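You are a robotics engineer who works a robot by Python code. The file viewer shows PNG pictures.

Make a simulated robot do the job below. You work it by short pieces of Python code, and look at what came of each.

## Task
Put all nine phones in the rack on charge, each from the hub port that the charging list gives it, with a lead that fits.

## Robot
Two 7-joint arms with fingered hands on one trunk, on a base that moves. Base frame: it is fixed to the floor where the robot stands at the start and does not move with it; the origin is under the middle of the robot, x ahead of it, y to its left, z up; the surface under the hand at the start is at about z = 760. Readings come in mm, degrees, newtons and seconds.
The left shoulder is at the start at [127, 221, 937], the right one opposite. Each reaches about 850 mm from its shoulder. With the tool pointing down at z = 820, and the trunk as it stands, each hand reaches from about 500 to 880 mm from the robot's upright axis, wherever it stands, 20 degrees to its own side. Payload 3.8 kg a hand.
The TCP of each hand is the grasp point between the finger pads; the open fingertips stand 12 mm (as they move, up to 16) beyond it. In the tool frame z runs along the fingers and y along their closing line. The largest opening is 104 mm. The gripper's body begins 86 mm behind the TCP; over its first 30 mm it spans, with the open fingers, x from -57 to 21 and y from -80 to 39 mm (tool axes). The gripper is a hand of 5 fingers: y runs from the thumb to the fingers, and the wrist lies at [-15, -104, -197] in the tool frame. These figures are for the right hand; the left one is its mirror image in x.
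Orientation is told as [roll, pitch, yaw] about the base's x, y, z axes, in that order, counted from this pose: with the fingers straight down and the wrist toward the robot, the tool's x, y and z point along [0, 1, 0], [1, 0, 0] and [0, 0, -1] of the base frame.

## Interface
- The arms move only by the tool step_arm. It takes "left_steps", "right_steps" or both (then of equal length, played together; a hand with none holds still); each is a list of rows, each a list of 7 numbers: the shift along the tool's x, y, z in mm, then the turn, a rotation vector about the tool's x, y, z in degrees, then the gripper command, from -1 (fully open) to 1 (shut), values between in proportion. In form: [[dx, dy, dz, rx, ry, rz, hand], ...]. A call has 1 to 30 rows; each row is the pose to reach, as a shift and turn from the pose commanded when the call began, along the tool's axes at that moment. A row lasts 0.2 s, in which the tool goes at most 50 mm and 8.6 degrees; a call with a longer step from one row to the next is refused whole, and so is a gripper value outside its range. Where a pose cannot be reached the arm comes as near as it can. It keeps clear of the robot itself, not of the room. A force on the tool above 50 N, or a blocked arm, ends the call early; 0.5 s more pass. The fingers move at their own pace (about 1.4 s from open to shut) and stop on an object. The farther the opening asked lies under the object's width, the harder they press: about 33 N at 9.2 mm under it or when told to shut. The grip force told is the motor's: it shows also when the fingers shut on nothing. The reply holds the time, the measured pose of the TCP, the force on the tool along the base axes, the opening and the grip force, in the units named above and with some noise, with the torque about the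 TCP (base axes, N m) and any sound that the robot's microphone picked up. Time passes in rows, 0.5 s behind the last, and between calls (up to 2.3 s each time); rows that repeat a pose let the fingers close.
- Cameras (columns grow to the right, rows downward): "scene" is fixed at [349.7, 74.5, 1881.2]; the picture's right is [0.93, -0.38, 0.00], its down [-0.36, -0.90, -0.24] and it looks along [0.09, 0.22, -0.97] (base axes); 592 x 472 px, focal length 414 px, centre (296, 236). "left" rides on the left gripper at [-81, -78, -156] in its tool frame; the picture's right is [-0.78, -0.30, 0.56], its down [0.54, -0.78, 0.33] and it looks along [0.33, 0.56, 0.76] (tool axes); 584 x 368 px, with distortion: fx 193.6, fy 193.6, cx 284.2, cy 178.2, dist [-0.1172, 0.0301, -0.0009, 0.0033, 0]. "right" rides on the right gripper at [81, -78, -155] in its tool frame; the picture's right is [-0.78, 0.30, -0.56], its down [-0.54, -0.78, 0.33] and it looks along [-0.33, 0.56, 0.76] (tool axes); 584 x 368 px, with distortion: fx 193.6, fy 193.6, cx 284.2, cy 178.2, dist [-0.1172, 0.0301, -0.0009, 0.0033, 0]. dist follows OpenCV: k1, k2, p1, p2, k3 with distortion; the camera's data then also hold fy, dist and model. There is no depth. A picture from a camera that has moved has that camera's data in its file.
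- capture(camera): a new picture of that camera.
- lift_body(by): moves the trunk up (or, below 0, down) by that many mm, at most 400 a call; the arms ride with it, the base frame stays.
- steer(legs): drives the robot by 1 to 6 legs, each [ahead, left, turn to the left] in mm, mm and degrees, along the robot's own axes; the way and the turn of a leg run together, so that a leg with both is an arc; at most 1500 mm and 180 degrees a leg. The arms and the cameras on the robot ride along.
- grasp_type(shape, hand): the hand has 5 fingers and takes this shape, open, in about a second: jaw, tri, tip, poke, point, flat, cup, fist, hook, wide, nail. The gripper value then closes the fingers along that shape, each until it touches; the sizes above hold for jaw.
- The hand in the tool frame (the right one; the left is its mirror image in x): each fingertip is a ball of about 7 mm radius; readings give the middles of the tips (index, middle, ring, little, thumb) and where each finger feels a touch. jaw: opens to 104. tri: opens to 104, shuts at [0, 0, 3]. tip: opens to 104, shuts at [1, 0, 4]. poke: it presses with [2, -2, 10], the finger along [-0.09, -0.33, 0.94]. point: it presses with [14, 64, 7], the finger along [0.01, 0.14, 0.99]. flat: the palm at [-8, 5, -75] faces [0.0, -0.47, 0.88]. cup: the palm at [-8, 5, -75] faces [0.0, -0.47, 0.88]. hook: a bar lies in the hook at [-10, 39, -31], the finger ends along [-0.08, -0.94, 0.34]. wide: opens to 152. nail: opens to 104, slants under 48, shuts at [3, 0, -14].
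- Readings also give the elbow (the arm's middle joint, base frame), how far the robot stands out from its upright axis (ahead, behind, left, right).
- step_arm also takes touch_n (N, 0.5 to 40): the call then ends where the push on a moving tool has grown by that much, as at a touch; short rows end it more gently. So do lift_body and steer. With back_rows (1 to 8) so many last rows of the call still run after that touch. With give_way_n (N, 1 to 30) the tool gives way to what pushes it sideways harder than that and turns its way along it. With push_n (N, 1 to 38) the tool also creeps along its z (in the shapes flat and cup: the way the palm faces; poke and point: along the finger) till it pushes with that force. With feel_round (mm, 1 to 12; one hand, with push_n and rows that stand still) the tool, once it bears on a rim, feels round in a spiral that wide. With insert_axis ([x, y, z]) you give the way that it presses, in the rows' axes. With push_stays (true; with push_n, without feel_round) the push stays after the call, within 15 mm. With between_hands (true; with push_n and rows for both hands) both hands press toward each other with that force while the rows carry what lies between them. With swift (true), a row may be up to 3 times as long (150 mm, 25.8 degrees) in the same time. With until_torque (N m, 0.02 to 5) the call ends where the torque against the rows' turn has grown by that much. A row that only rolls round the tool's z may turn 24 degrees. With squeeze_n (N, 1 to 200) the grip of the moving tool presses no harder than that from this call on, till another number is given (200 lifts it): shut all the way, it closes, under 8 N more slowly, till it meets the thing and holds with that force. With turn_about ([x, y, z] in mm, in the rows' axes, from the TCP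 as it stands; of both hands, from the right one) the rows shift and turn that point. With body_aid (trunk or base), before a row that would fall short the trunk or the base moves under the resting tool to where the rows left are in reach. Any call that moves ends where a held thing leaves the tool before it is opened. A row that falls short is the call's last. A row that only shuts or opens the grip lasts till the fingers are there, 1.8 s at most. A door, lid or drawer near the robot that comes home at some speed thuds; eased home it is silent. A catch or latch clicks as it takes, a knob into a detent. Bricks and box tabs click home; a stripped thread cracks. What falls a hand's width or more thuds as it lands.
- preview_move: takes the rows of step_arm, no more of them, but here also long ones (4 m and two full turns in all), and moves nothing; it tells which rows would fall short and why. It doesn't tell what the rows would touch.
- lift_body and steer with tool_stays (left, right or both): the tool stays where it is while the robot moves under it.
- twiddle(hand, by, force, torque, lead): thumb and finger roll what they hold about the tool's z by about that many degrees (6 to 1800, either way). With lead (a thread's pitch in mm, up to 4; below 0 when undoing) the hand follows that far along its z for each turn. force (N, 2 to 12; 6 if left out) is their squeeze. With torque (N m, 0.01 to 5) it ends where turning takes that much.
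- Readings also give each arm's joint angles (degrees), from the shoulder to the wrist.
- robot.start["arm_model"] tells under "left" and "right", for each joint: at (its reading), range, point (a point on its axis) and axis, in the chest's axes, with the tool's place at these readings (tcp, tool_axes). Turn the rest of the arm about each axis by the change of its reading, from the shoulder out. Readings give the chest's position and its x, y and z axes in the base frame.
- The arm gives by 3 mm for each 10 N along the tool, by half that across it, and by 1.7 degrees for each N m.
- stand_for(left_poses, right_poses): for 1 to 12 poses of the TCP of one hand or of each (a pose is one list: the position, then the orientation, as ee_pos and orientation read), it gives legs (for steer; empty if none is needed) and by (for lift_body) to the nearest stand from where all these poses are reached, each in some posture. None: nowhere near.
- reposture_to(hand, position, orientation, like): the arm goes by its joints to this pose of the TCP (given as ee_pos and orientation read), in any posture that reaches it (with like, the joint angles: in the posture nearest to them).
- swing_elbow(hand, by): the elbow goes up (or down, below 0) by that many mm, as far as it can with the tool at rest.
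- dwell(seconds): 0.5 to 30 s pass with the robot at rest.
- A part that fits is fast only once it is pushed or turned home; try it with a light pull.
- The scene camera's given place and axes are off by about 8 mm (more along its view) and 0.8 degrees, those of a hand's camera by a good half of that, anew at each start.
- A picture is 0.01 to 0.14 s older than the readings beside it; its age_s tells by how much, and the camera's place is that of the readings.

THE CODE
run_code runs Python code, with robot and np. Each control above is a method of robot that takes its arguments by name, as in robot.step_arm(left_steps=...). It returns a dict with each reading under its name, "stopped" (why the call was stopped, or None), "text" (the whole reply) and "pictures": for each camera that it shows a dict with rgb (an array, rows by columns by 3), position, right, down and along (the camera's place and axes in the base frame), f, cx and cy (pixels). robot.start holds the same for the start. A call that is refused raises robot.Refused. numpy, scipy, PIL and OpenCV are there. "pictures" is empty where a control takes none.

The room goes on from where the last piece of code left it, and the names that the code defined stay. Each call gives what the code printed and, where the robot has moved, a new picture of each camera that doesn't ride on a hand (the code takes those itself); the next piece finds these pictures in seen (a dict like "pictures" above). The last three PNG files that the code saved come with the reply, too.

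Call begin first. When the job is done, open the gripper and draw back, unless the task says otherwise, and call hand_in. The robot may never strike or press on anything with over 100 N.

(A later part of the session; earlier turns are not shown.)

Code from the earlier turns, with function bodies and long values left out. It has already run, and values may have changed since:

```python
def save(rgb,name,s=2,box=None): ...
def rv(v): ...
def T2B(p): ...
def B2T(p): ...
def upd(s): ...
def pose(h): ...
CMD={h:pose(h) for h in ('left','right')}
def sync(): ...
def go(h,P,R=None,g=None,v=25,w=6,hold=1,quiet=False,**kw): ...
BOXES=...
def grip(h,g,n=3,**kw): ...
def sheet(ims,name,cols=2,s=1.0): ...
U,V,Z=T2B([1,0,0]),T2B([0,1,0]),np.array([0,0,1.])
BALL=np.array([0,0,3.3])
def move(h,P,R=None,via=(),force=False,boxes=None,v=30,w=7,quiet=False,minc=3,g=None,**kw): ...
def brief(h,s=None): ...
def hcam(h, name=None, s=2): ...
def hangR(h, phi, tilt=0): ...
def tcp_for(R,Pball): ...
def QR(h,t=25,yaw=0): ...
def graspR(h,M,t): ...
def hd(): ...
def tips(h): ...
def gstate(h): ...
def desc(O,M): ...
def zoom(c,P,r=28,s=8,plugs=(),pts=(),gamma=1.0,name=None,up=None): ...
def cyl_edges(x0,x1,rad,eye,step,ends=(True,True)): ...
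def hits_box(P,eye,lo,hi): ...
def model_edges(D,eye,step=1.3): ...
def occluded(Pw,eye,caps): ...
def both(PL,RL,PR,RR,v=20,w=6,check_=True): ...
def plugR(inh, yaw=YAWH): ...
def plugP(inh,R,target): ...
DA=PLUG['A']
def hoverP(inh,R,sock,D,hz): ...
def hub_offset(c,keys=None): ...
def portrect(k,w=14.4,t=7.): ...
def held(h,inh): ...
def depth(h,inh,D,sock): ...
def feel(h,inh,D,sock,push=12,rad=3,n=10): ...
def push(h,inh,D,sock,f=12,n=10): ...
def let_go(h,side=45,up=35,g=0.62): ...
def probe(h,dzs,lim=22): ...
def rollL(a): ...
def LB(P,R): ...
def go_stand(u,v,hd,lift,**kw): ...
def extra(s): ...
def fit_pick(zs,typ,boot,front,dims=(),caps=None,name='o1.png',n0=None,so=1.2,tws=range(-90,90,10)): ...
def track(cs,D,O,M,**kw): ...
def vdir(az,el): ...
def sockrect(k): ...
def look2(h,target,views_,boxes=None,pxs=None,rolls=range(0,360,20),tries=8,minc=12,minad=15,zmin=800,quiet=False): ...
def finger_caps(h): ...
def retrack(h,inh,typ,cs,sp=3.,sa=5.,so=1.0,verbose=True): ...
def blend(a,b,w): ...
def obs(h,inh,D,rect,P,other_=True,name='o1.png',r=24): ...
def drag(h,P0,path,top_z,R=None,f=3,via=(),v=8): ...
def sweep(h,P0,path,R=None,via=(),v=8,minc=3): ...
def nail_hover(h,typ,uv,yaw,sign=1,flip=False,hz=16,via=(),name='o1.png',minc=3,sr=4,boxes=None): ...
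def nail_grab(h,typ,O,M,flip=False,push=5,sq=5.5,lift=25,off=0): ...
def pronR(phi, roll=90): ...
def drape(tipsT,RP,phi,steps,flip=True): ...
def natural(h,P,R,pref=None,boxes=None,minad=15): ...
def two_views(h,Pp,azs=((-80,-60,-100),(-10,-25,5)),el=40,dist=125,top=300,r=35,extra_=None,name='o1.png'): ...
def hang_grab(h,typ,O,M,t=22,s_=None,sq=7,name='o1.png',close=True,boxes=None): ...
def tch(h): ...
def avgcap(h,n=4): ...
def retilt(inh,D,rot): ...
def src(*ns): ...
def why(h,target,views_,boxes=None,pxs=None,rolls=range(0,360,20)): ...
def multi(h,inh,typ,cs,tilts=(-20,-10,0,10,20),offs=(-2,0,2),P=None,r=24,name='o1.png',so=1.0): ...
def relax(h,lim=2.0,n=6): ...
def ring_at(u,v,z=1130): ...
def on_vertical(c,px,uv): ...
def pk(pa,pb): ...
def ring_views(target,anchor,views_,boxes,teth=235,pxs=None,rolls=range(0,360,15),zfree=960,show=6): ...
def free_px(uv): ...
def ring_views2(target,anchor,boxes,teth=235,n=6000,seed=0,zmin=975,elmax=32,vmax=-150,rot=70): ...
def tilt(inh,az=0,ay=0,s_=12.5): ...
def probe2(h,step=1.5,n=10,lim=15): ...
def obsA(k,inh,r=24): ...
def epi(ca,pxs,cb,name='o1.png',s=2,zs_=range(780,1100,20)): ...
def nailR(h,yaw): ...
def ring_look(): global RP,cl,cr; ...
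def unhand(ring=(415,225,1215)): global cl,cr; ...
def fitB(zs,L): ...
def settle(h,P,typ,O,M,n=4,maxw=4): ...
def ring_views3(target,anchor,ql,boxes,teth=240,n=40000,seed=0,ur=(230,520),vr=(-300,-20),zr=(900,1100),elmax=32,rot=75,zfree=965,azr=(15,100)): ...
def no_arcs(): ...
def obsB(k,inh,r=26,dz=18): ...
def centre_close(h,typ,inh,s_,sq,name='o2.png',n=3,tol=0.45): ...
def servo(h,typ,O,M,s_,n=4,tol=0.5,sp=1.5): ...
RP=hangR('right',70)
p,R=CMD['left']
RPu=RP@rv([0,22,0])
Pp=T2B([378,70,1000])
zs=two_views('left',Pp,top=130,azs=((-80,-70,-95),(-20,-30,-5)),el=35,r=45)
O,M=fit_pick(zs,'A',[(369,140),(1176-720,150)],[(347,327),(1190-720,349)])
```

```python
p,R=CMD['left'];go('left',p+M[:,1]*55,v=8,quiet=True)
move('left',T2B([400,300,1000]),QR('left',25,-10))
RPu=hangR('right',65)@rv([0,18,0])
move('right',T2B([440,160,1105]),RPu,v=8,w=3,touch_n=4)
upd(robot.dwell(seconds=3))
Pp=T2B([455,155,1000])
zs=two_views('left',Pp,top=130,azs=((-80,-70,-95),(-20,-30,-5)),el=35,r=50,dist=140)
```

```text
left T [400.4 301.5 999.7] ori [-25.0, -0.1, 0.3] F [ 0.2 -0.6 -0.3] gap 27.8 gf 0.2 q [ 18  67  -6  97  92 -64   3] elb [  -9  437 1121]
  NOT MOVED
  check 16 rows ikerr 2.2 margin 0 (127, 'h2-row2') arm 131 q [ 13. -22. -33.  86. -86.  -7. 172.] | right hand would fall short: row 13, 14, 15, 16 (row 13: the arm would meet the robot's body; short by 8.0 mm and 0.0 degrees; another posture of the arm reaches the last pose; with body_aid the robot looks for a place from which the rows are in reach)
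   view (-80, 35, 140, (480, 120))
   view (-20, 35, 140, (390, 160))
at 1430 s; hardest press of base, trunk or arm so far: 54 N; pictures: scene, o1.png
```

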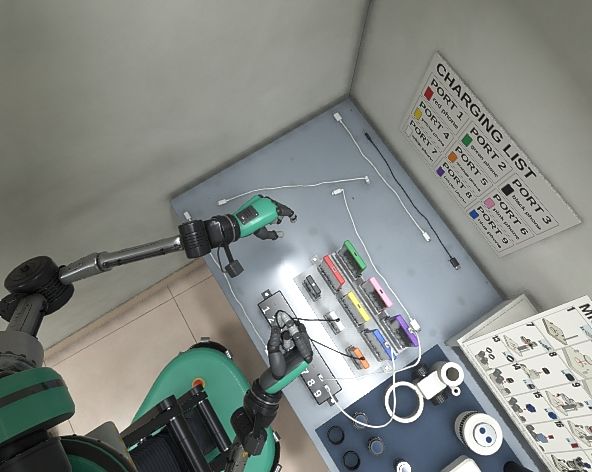

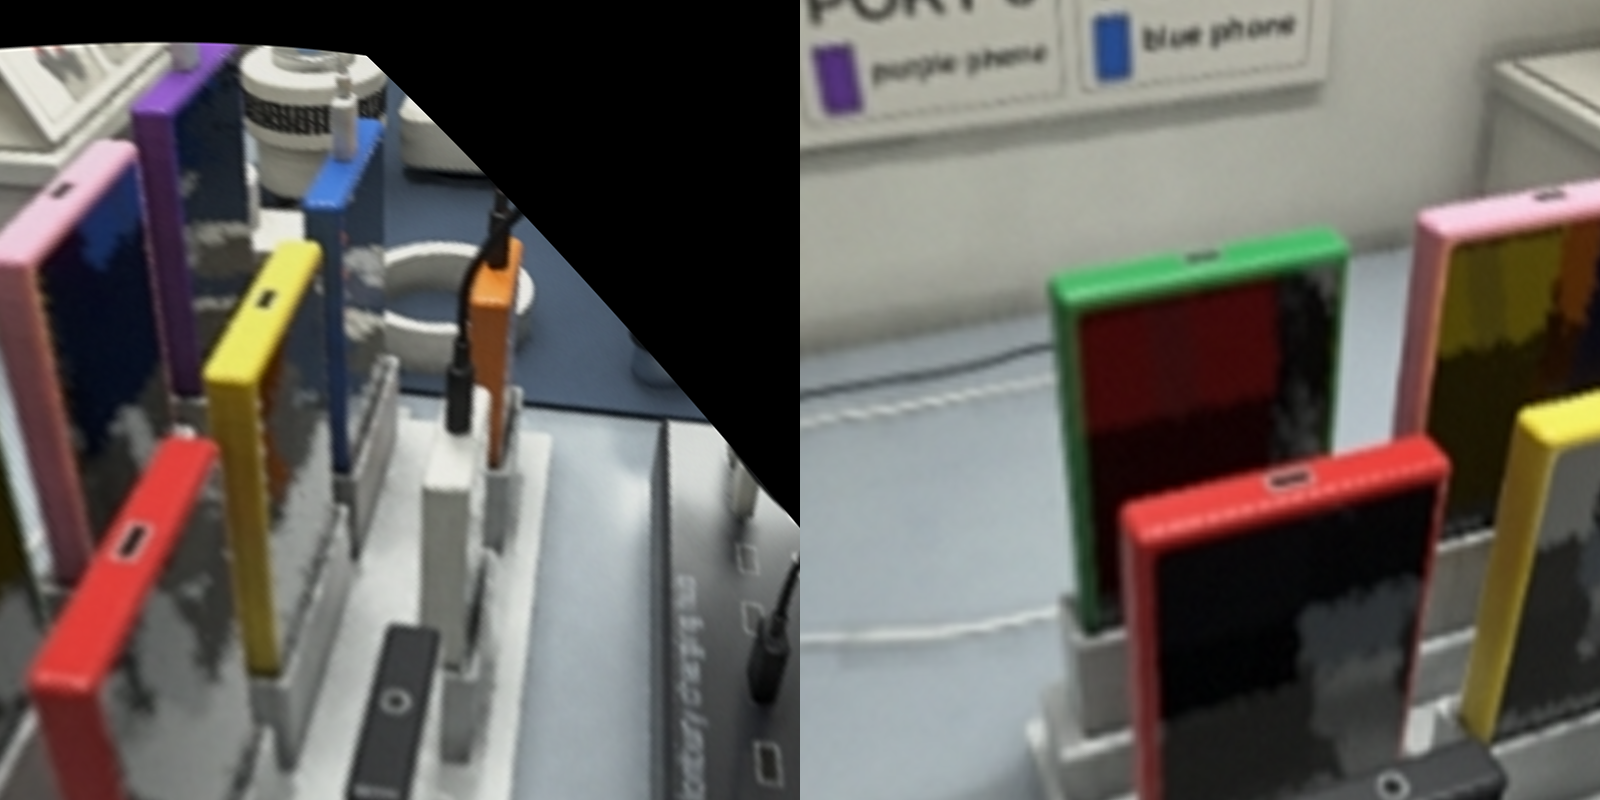

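```python
move('left',T2B([420,310,1000]),QR('left',25,0))
RPu=hangR('right',62)@rv([0,8,0])
move('right',T2B([390,70,1115]),RPu,v=8,w=3)
s=upd(robot.swing_elbow(hand='right',by=70.));extra(s);brief('right')
r=move('right',T2B([445,160,1105]),RPu,v=8,w=3,touch_n=4)
if r:
    upd(robot.dwell(seconds=3))
    Pp=T2B([455,150,1000])
    zs=two_views('left',Pp,top=130,azs=((-80,-70,-95),(-20,-30,-5)),el=35,r=50,dist=140)
```

```text
left T [421.7 309.8 999. ] ori [-24.7, -0.1, 10.8] F [-0.6  0.8 -0.7] gap 27.9 gf 0.0 q [ 20  68  -9  97  85 -58  16] elb [  -9  441 1126]
right T [ 391.1   71.  1115.9] ori [97.8, -0.1, -17.5] F [ 0.6  0.1 -0.4] gap 0.0 gf 3.1 q [ 16   6 -46 115 -40 -34 140] elb [  12 -284  949]
right T [ 391.1   70.5 1115.6] ori [97.9, 0.0, -17.5] F [ 0.2 -0.4 -0.9] gap 0.0 gf 2.4 q [ 41  22 -68 115 -42 -52 170] elb [ 115 -357 1009]
right T [ 447.2  160.4 1106.3] ori [97.8, -0.1, -17.5] F [ 0.   0.1 -0.1] gap 0.0 gf 3.4 q [ 39   0 -60  90 -49 -41 167] elb [ 114 -246  994]
   view (-80, 35, 140, (480, 120))
   view (-20, 35, 140, (390, 160))
at 1446 s; hardest press of base, trunk or arm so far: 54 N; pictures: scene, o1.png
```

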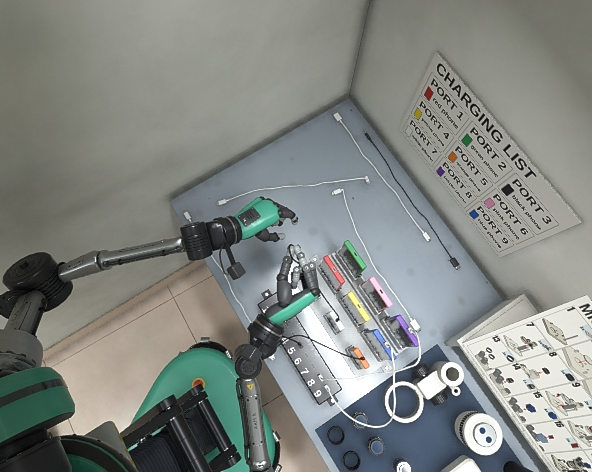

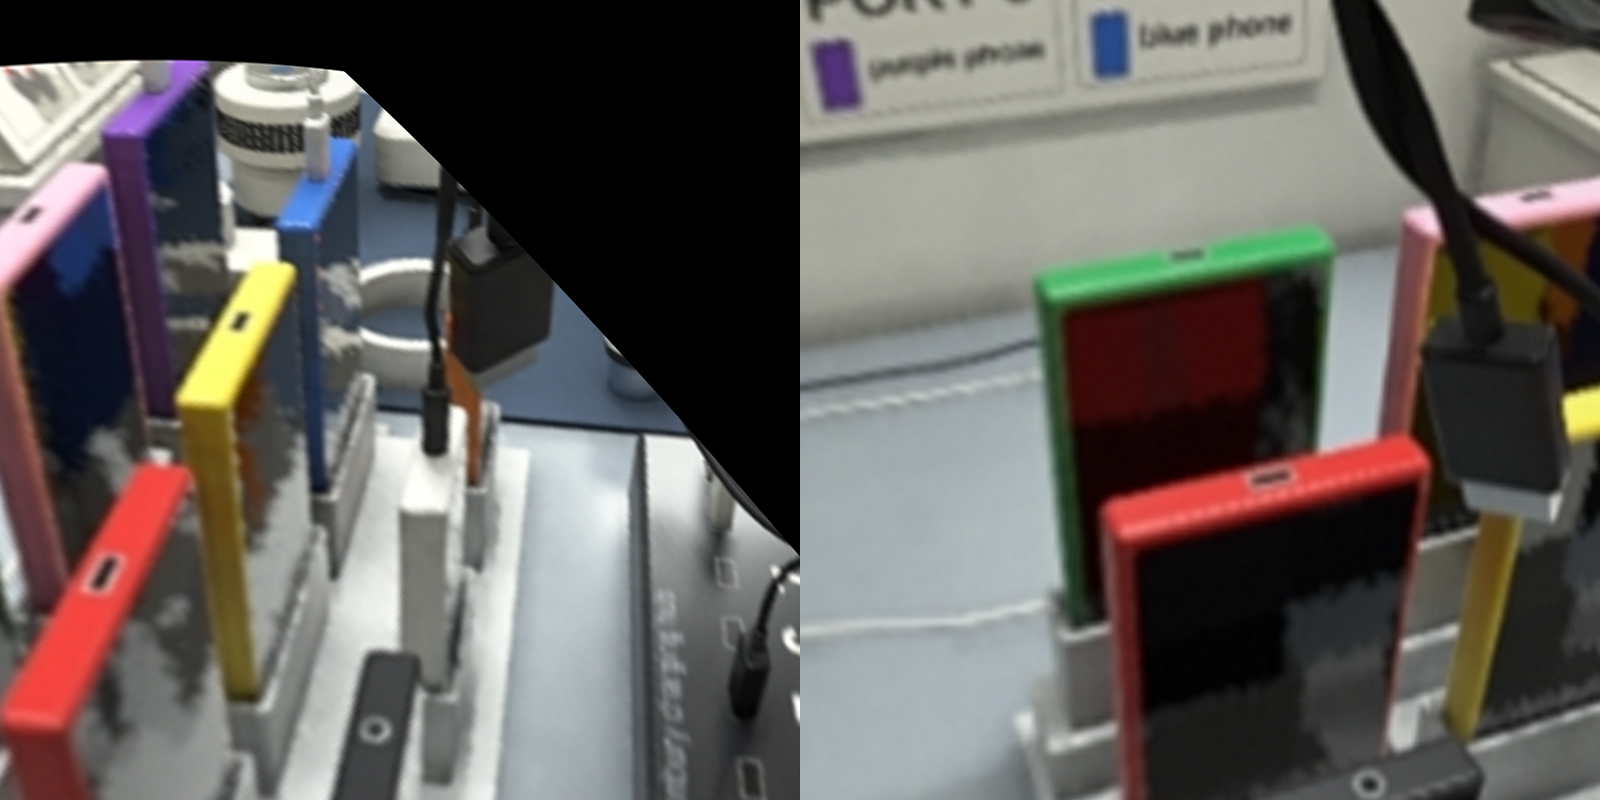

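```python
Pm=T2B([445,130,1050]);bxx=dict(BOXES,cord=([425,60,940],[475,175,1110]));cs=[]
for vs in ([(-10,15,190),(-20,15,200),(0,20,210),(-20,25,220)],[(-90,15,190),(-80,20,200),(-100,20,210),(-70,25,220)]):
    c_=look2('left',Pm,vs,boxes=bxx,quiet=True,pxs=[(420,170),(450,220),(400,130),(150,80),(250,70),(480,200)])
    if c_ is not None: cs.append(c_)
sheet([zoom(c_,Pm,85,4.5,gamma=.55) for c_ in cs],'o1.png')
```

```text
view (-10, 15, 190, (400, 130))
   view (-90, 15, 190, (480, 200))
at 1450 s; hardest press of base, trunk or arm so far: 54 N; pictures: scene, o1.png
```

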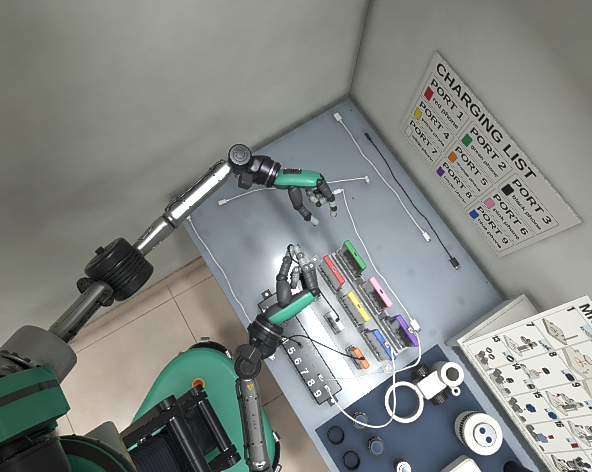

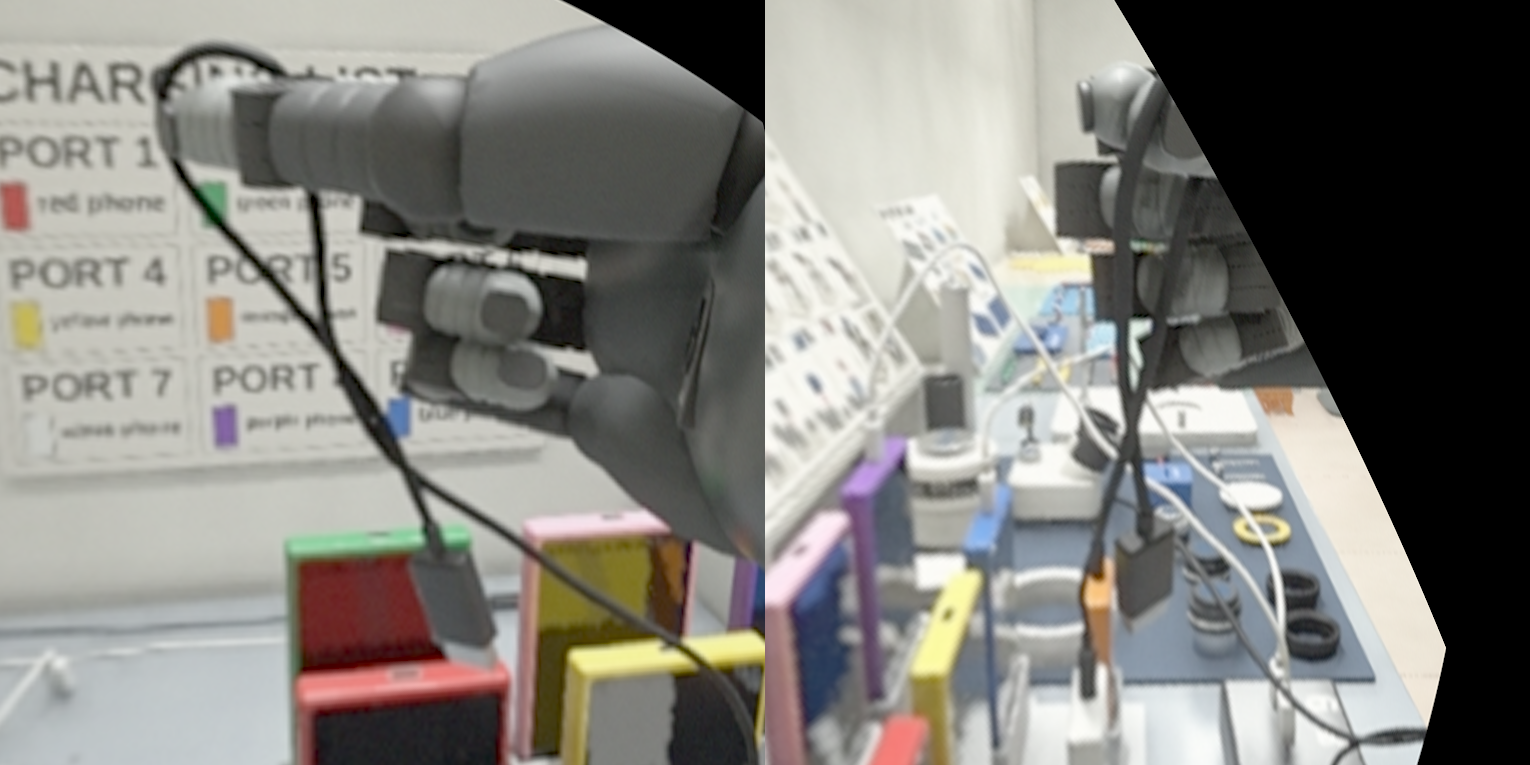

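```python
Pp=T2B([448,108,995])
zs=two_views('left',Pp,top=130,azs=((-80,-70,-95),(-20,-30,-5)),el=30,r=35,dist=135,extra_={'c2':([425,90,1020],[475,175,1110])})
```

```text
view (-80, 30, 135, (450, 270))
   view (-30, 30, 135, (450, 270))
at 1454 s; hardest press of base, trunk or arm so far: 54 N; pictures: scene, o1.png
```

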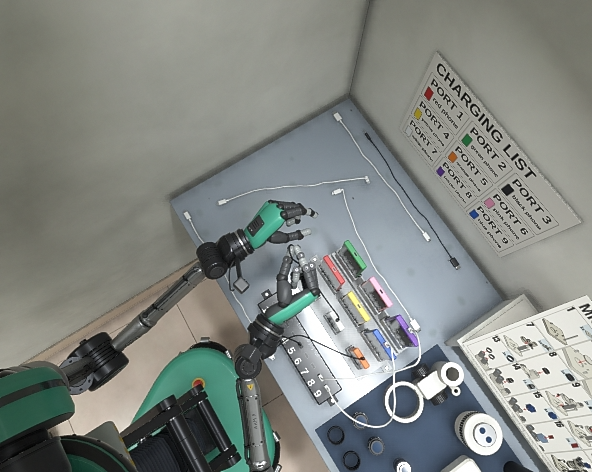

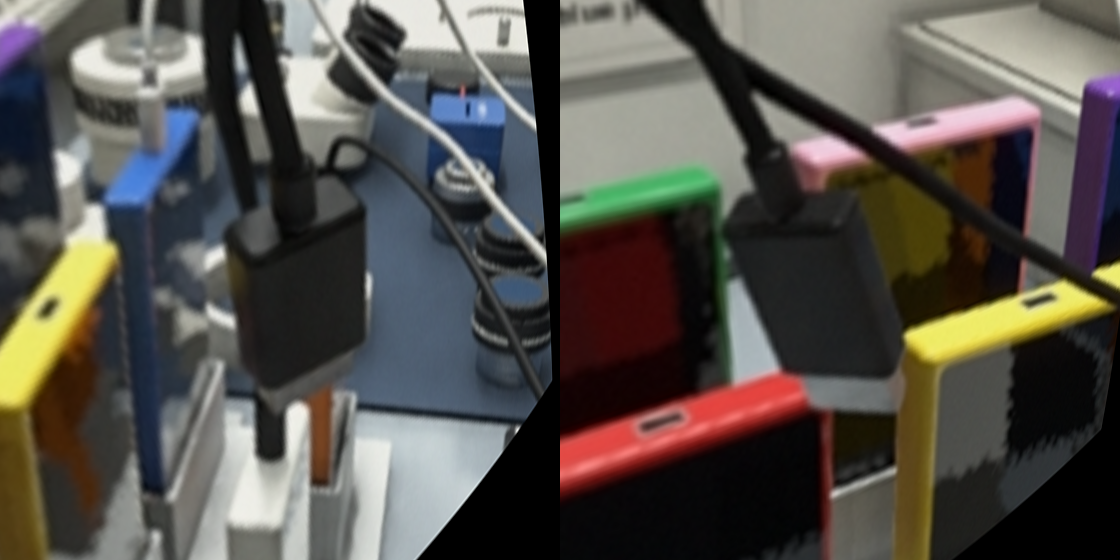

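```python
O,M=fit_pick(zs,'A',[(293,170),(767-560,155)],[(303,358),(843-560,362)])
inhA=hang_grab('left','A',O,M,t=40,s_=13,close=False,name='o2.png')
```

```text
length 31.9 model 31.7
  q [5.48, 5.47, 5.4, 5.34]
  track inl 0.54 offs [0.7 0.3] moved 0.1 [-0.9 -0.   0. ] {}
  plug O [445.6 108.4 985.1] axis [-0.003 -0.309 -0.951] normal yaw -43.1
  NO GRASP PATH
  check 21 rows ikerr 4.7 margin 13 (41, 'h2-row3') arm 40 q [ 58.  29. -29.  43. 110. -90. -33.] | left hand would fall short: row 19 (row 19: the arm is stretched; short by 10.0 mm and 0.0 degrees; another posture of the arm reaches the last pose; with body_aid the robot looks for a place from which the rows are in reach)
at 1454 s; hardest press of base, trunk or arm so far: 54 N; pictures: scene, o1.png
```

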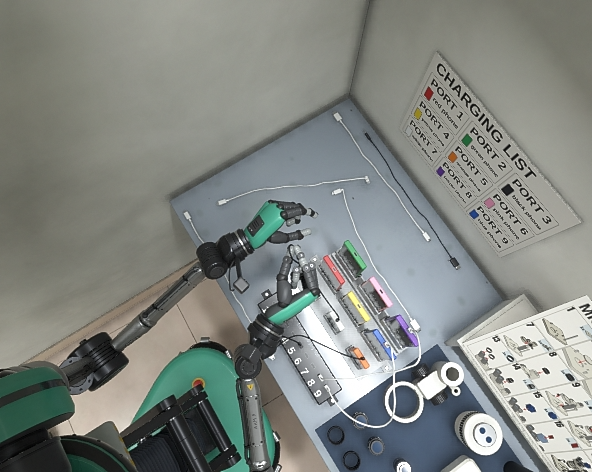

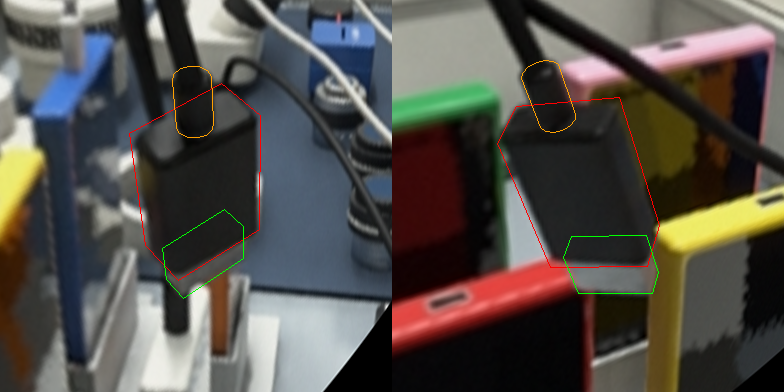

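```python
M2=M@rv([-27,0,0]);desc(O,M2)
if abs(np.degrees(np.arctan2(*B2T(M2[:,2])[1::-1])))>45: M2=M@rv([27,0,0]);desc(O,M2)
Rg=graspR('left',M2,38);Pb=O-M2[:,0]*13;Pt=tcp_for(Rg,Pb);w=M2[:,1]
grip('left',0.4,1)
r=move('left',Pt+w*30,Rg,via=[(Pt+w*90+Z*5,Rg)],boxes=dict(BOXES))
if r:
    move('left',Pt,Rg,v=6,force=True)
    c=hcam('left');zoom(c,Pb,30,10,[(DA,O,M)],list(pose('left')[0]+tips('left')@pose('left')[1].T),up=Rg[:,1],gamma=.7,name='o1.png')
```

```text
plug O [445.6 108.4 985.1] axis [-0.003 -0.309 -0.951] normal yaw -16.8
left T [455.8 142.5 991.9] ori [-55.1, -5.3, -6.3] F [-0.2 -0.5 -0.3] gap 29.5 gf 0.1 q [ 32  35 -10  80  95 -70  -1] elb [  72  332 1024]
left T [448.  115.8 997.9] ori [-55.1, -5.3, -6.3] F [ 0.7 -0.2  0.4] gap 29.5 gf 0.0 q [ 30  34 -11  85  92 -68   3] elb [  65  326 1020]
at 1459 s; hardest press of base, trunk or arm so far: 54 N; pictures: scene, o1.png
```

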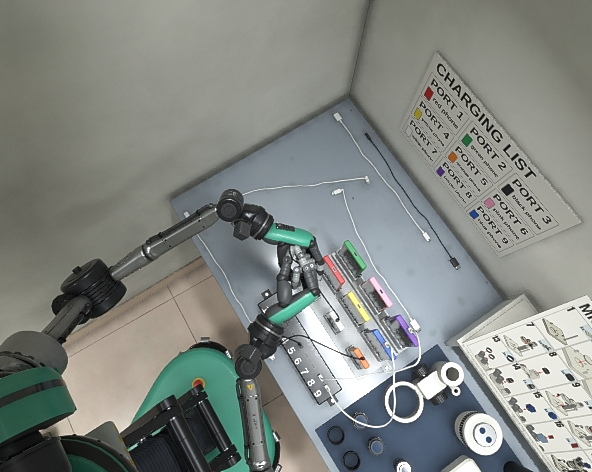

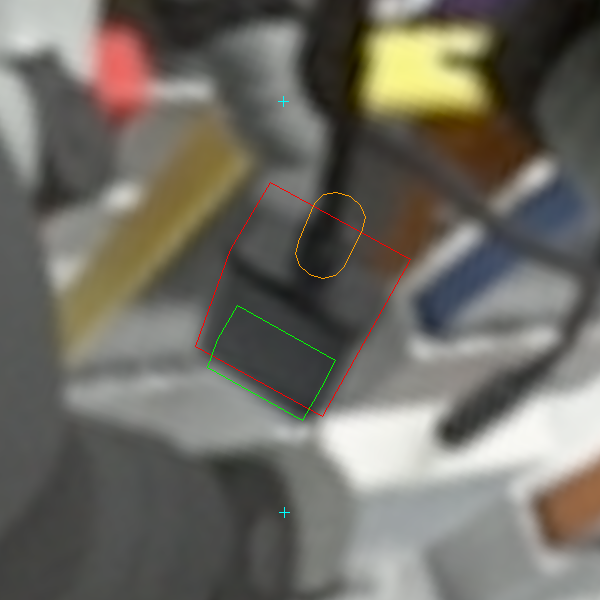

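```python
grip('left',0.7,1);grip('left',1.0,4,squeeze_n=7);upd(robot.dwell(seconds=0.5));gstate('left')
if tch('left') is not None:
    r=move('left',T2B([478,222,1005]),QR('left',25,-15),via=[(T2B([456,165,988]),QR('left',38,-15))],v=5,w=3,touch_n=4)
gstate('left');c=hcam('left','o1.png')
```

```text
left t 1462.3 gap 6.6 gf 6.7 tips [[-1.1, 9.6, 3.7], [-0.2, -8.8, 3.1]] left_touch: [[-0.5, 5.3, 3.1], -, -, -, [-0.6, -2.7, 3.0]]
left T [ 479.6  222.9 1004.7] ori [-25.1, -0.1, -4.6] F [-1.2 -2.1  1.4] gap 6.5 gf 6.8 q [ 43  45 -19  83  75 -74   3] elb [  89  368 1078]
   left t 1467.6 gap 6.5 gf 6.8 tips [[-0.9, 8.7, 2.5], [-0.1, -8.4, 3.2]] left_touch: [[-0.5, 5.4, 3.1], -, -, -, [-1.1, -2.9, 2.9]]
at 1468 s; hardest press of base, trunk or arm so far: 54 N; pictures: scene, o1.png
```

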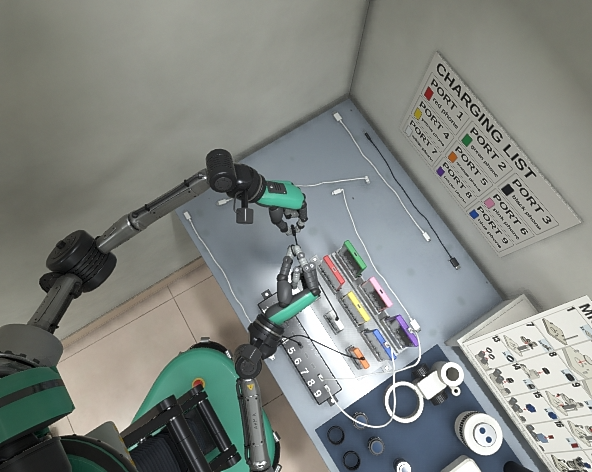

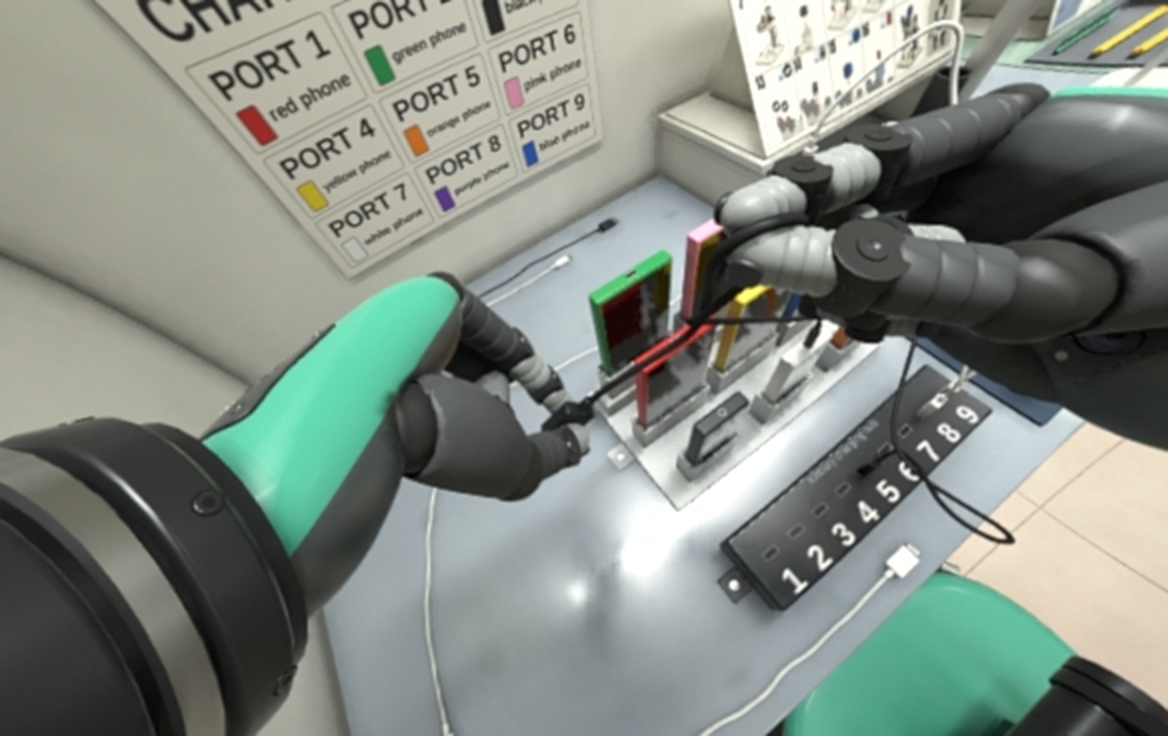

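```python
r=both(T2B([447,140,985]),QR('left',22,-5),T2B([440,125,1092]),RPu,v=6,w=3)
gstate('left')
for k in range(8):
    s=upd(robot.dwell(seconds=0.6));f=B2T(s['left_mean force']);print(k,hd(),f.round(1))
    if f[2]>1.3: break
    go('left',CMD['left'][0]-Z*3,v=1.5,quiet=True)
c=avgcap('left',2);save(c['rgb'],'o1.png',2);p,R=pose('left');zoom(c,p+R@BALL,25,12,gamma=.6,up=R[:,1],name='o2.png');None
```

```text
NOT MOVED both 0.0 10 (88, 'h2-row2')
   left t 1467.6 gap 6.5 gf 6.8 tips [[-0.9, 8.7, 2.5], [-0.1, -8.4, 3.2]] left_touch: [[-0.5, 5.4, 3.1], -, -, -, [-1.1, -2.9, 2.9]]
0 123 [-0.7 -1.8  1.8]
at 1471 s; hardest press of base, trunk or arm so far: 54 N; pictures: scene, o1.png, o2.png
```

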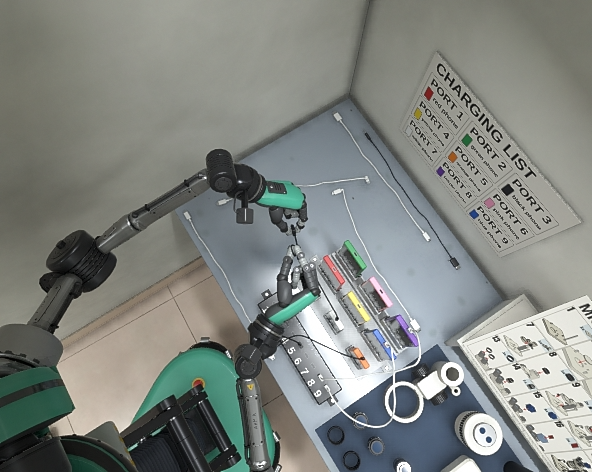

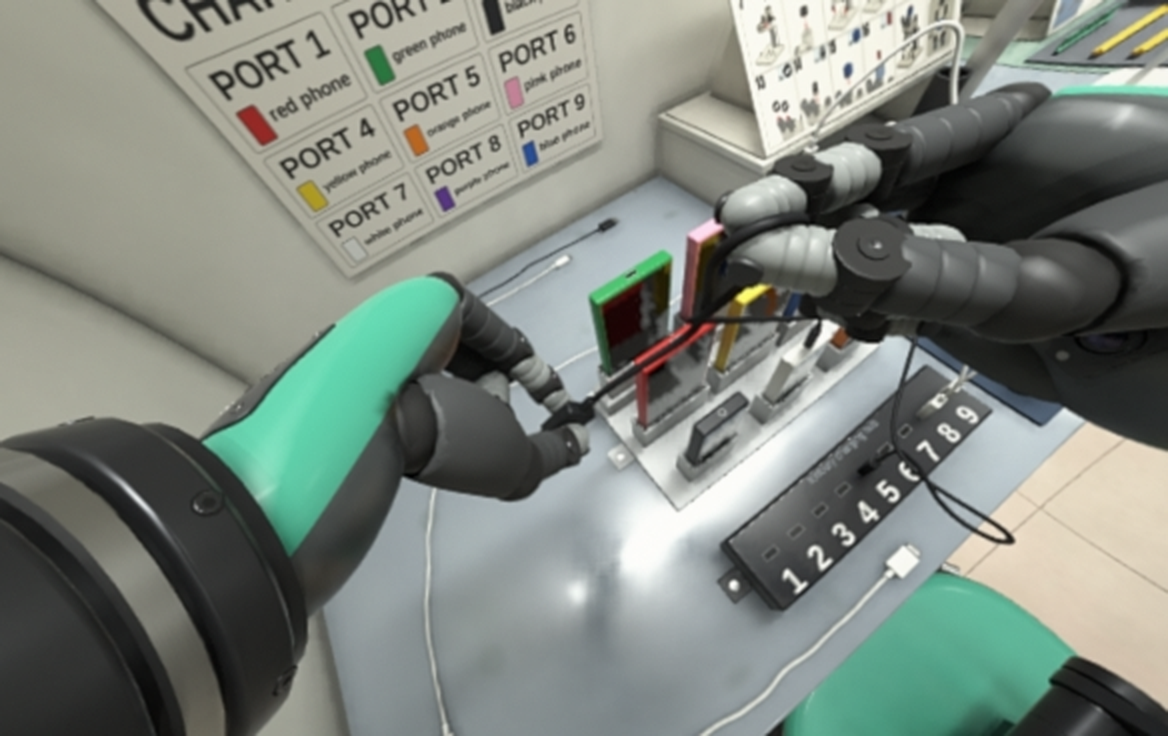

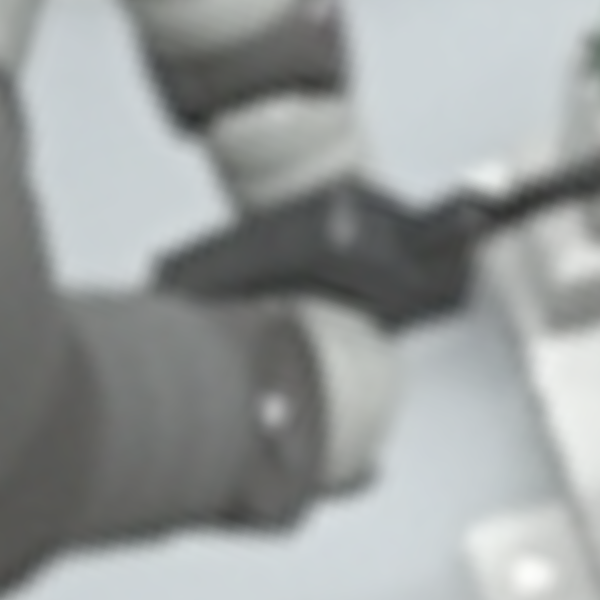

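```python
r=both(T2B([450,143,985]),QR('left',22,-7),T2B([440,125,1092]),RPu,v=6,w=3,check_=False)
gstate('left')
for k in range(8):
    s=upd(robot.dwell(seconds=0.6));f=B2T(s['left_mean force']);print(k,hd(),f.round(1))
    if f[2]>1.5: break
    go('left',CMD['left'][0]-Z*3,v=1.5,quiet=True)
c=avgcap('left',2);save(c['rgb'],'o1.png',2);p,R=pose('left');zoom(c,p+R@BALL,25,12,gamma=.6,up=R[:,1],name='o2.png');None
```

```text
left T [452.9 141.9 984. ] ori [-21.7, -0.4, 3.3] F [ 0.2 -0.1 -0.2] gap 6.5 gf 6.8 q [ 35  44 -23 102  58 -70  27] elb [  69  364 1054]
right T [ 442.4  125.5 1094. ] ori [97.8, -0.1, -17.5] F [-0.1 -0.4  0.6] gap 0.0 gf 3.4 q [ 36   6 -60  95 -49 -40 168] elb [ 103 -280  987]
  hands apart 112 max 121
   left t 1476.7 gap 6.5 gf 6.8 tips [[-0.9, 8.7, 2.5], [0.1, -7.8, 2.7]] left_touch: [[-0.9, 4.5, 2.6], -, -, -, [-0.4, -3.5, 2.7]]
0 112 [ 0.   0.  -0.4]
1 115 [ 0.3 -0.2 -0.3]
2 117 [0.1 0.2 0.1]
3 120 [ 0.3 -0.2 -0.1]
4 123 [ 0.  -0.1  0.1]
5 124 [-0.2 -0.3  0.2]
6 129 [0.  0.1 0.4]
7 132 [-0.1 -0.   0.7]
at 1489 s; hardest press of base, trunk or arm so far: 54 N; pictures: scene, o1.png, o2.png
```

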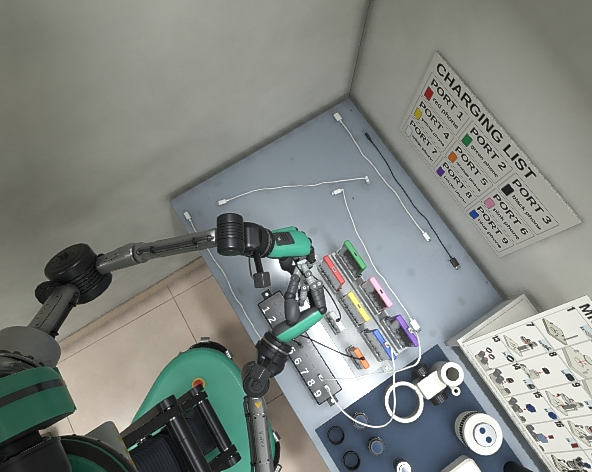

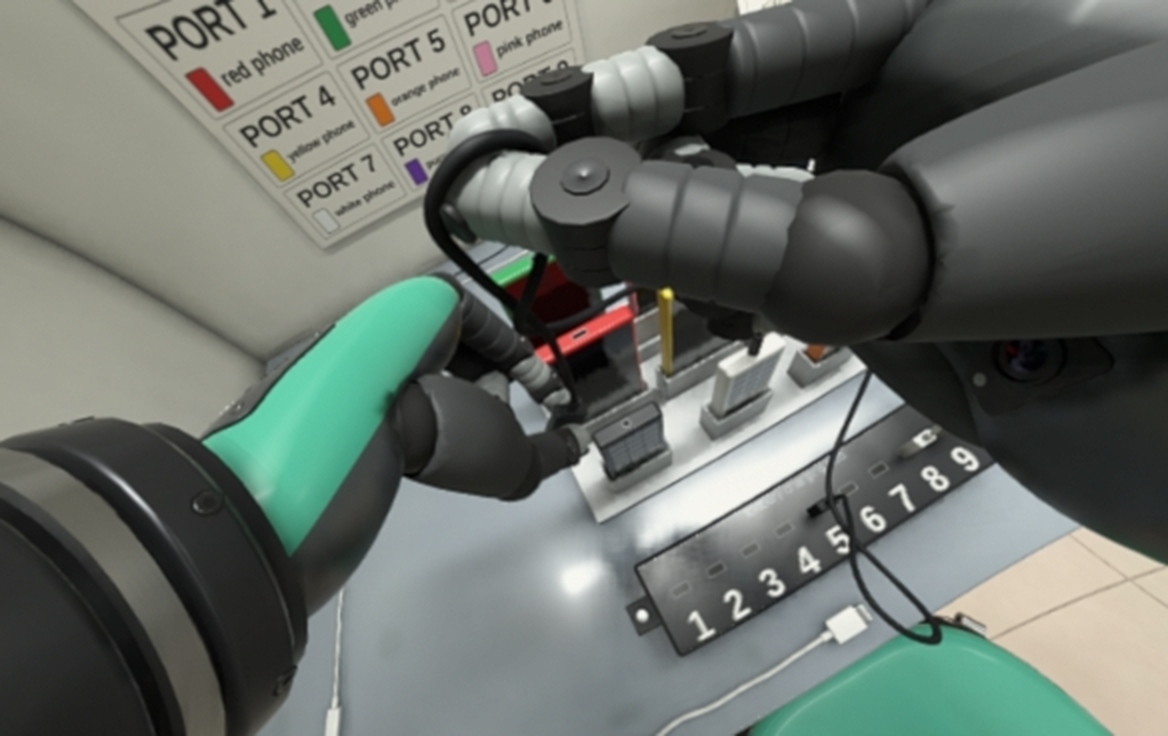

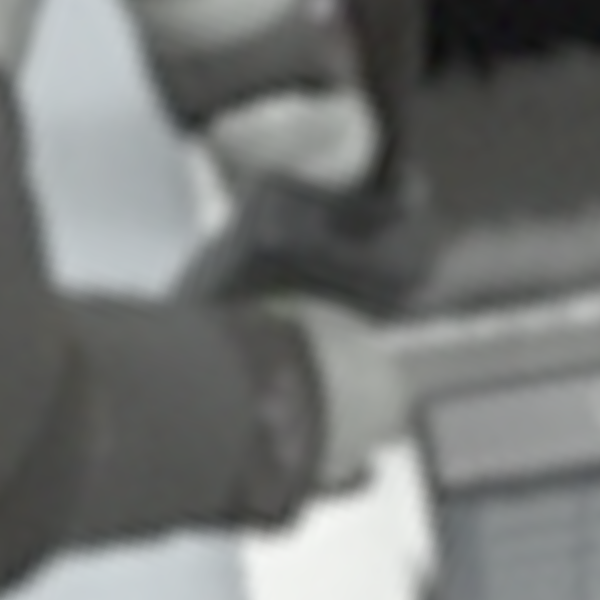

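```python
grip('left',1.0,1,squeeze_n=4.5)
go('left',CMD['left'][0]-V*10-U*3,v=2,quiet=True)
for k in range(6):
    s=upd(robot.dwell(seconds=0.6));f=B2T(s['left_mean force']);print(k,hd(),f.round(1),s['left_finger_gap'])
    if f[2]>1.8: break
    go('left',CMD['left'][0]-Z*2,v=1.0,quiet=True)
upd(robot.dwell(seconds=2));gstate('left')
c=avgcap('left',2);save(c['rgb'],'o1.png',2);p,R=pose('left');zoom(c,p+R@BALL,25,12,gamma=.6,up=R[:,1],name='o2.png');None
```

```text
0 134 [-0.2  0.4  1. ] 6.3
1 135 [ 0.  -0.1  1.1] 6.3
2 137 [ 0.2 -0.1  1.4] 6.4
3 139 [-0.6  0.1  2. ] 6.9
   left t 1500.4 gap 4.8 gf 4.5 tips [[-0.9, 9.3, 2.9], [-2.1, -8.9, 2.2]] left_touch: [[-1.1, 5.2, 3.4], -, -, -, [-0.4, -3.2, 3.0]]
at 1501 s; hardest press of base, trunk or arm so far: 54 N; pictures: scene, o1.png, o2.png
```

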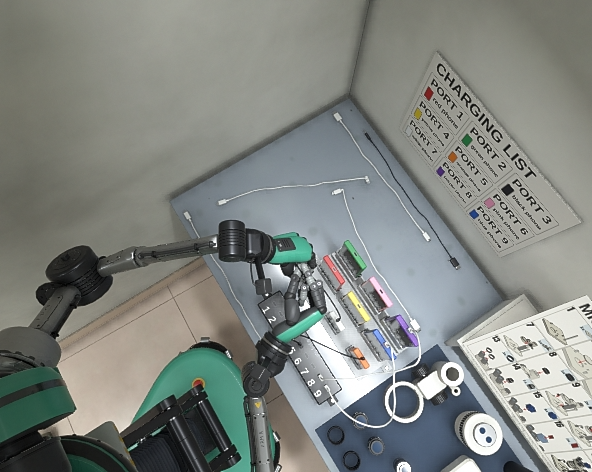

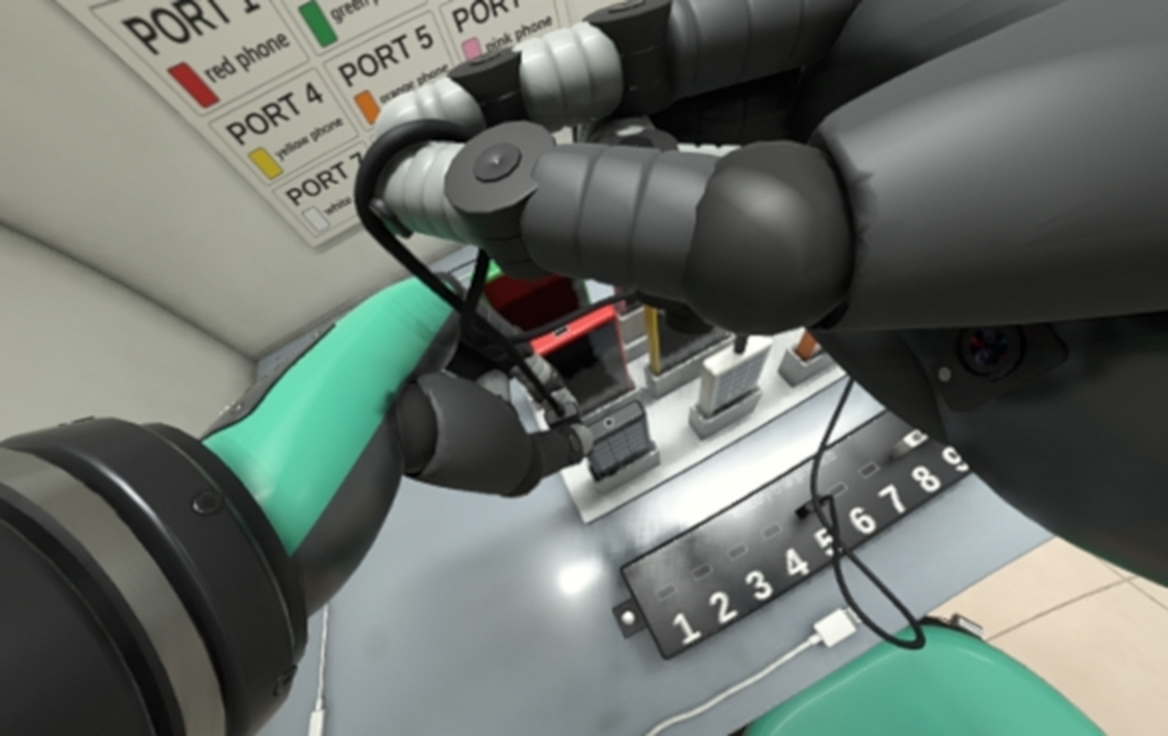

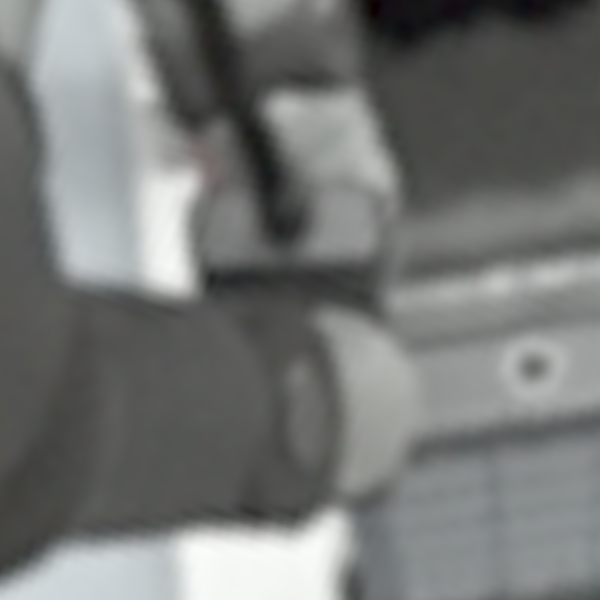

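```python
go('left',CMD['left'][0]+Z*5,v=2,quiet=True)
grip('left',1.0,3,squeeze_n=18);gstate('left')
RP=hangR('right',68)
r=both(T2B([405,-45,962]),QR('left',24,0),T2B([412,-88,1075]),RP,v=8,w=3)
if r:
    grip('right',0.3,3)
    s=go('right',CMD['right'][0]-RP[:,2]*45-Z*10,v=5,touch_n=3)
gstate('left');c=hcam('left','o1.png')
```

```text
left t 1505.1 gap 4.6 gf 18.5 tips [[-0.9, 9.2, 4.7], [0.9, -6.8, 2.0]] left_touch: [[-0.1, 5.9, 3.8], -, -, -, [-0.5, -2.1, 2.8]]
left T [405.4 -47.3 962.5] ori [-23.9, 0.0, 10.4] F [-0.6  0.1 -0.1] gap 4.6 gf 18.4 q [ 36  24 -40 112  27 -77  58] elb [  97  272 1005]
right T [ 411.   -88.2 1074.2] ori [90.2, 0.1, -11.8] F [ 0.1 -0.4  0.7] gap 0.0 gf 2.8 q [ 17  44 -37 122 -16 -21 148] elb [   7 -465 1017]
  hands apart 119 max 134
right T [ 392.7 -129.8 1064.2] ori [90.3, 0.1, -11.9] F [0.6 1.1 0. ] gap 34.3 gf 0.1 q [  7  48 -27 125 -15 -15 148] elb [ -29 -482 1023]
   left t 1516.3 gap 4.6 gf 18.6 tips [[-0.9, 9.2, 4.7], [-0.4, -6.0, 1.7]] left_touch: [[-0.7, 5.6, 3.0], -, -, -, [0.2, -1.7, 2.6]]
at 1516 s; hardest press of base, trunk or arm so far: 54 N; pictures: scene, o1.png
```

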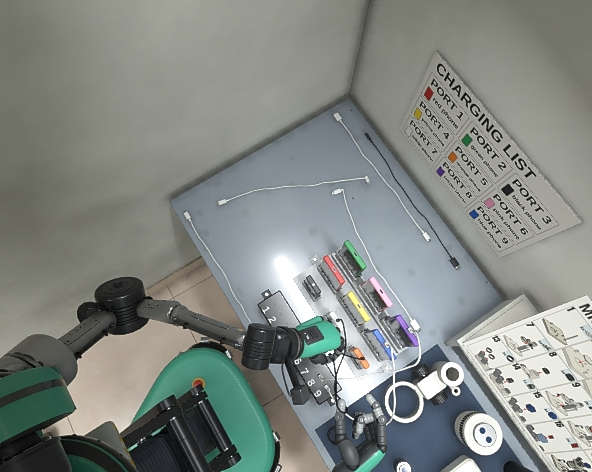

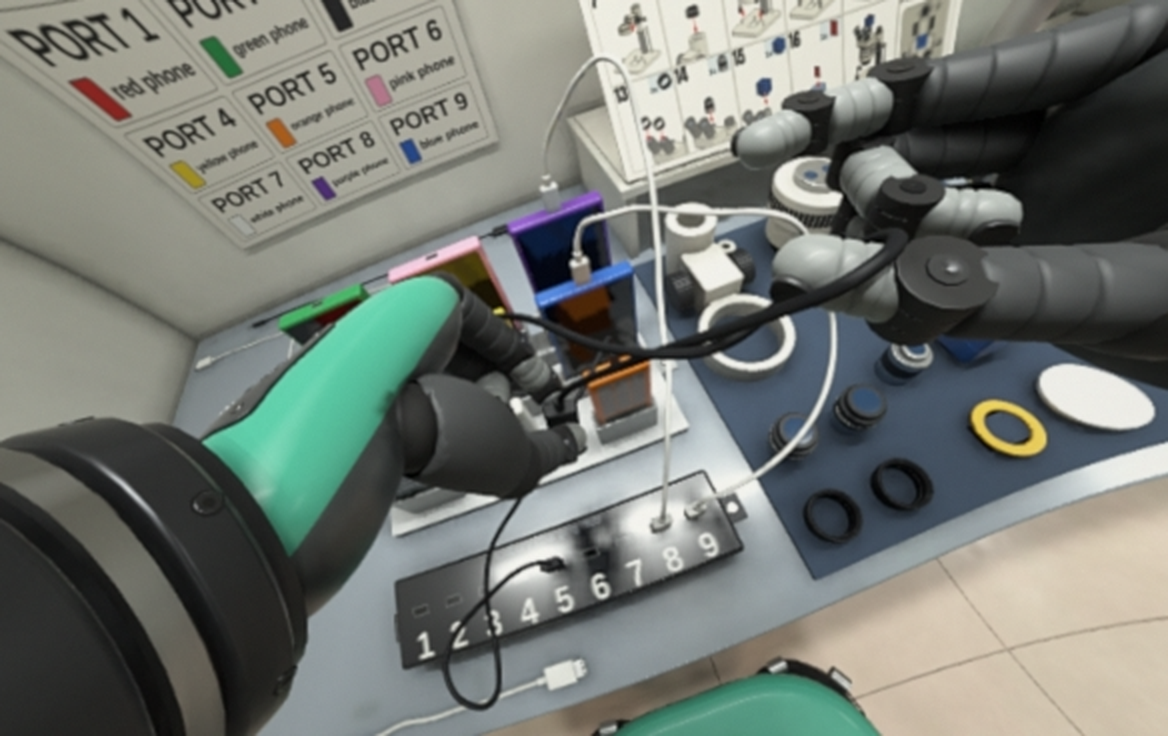

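```python
Rd=RP@rv([0,-38,0]);print(B2T(Rd[:,2]).round(2))
go('right',CMD['right'][0]+RP[:,2]*18-Z*22+U*10,Rd,v=5,w=4,touch_n=3)
grip('right',-0.2,2)
c=hcam('left','o1.png')
s=go('right',CMD['right'][0]-Rd[:,2]*55,v=4,touch_n=2.5)
gstate('left');c=hcam('left','o2.png')
```

```text
[ 0.3   0.73 -0.62]
right T [ 411.6 -113.3 1040.5] ori [52.3, -0.3, -11.6] F [-0.6 -0.2 -0.9] gap 36.0 gf 0.0 q [ 48  56 -56 127  25 -53 114] elb [  76 -502 1106]
right T [ 395.  -155.5 1075.9] ori [52.4, -0.3, -11.6] F [-0.  -0.6  0.2] gap 61.9 gf 0.1 q [ 51  67 -53 133  35 -50 113] elb [  43 -536 1148]
   left t 1526.3 gap 4.6 gf 18.0 tips [[-0.9, 9.2, 4.7], [-0.4, -6.0, 1.7]] left_touch: [[-0.6, 5.8, 3.1], -, -, -, [0.0, -1.6, 3.2]]
at 1526 s; hardest press of base, trunk or arm so far: 54 N; pictures: scene, o1.png, o2.png
```

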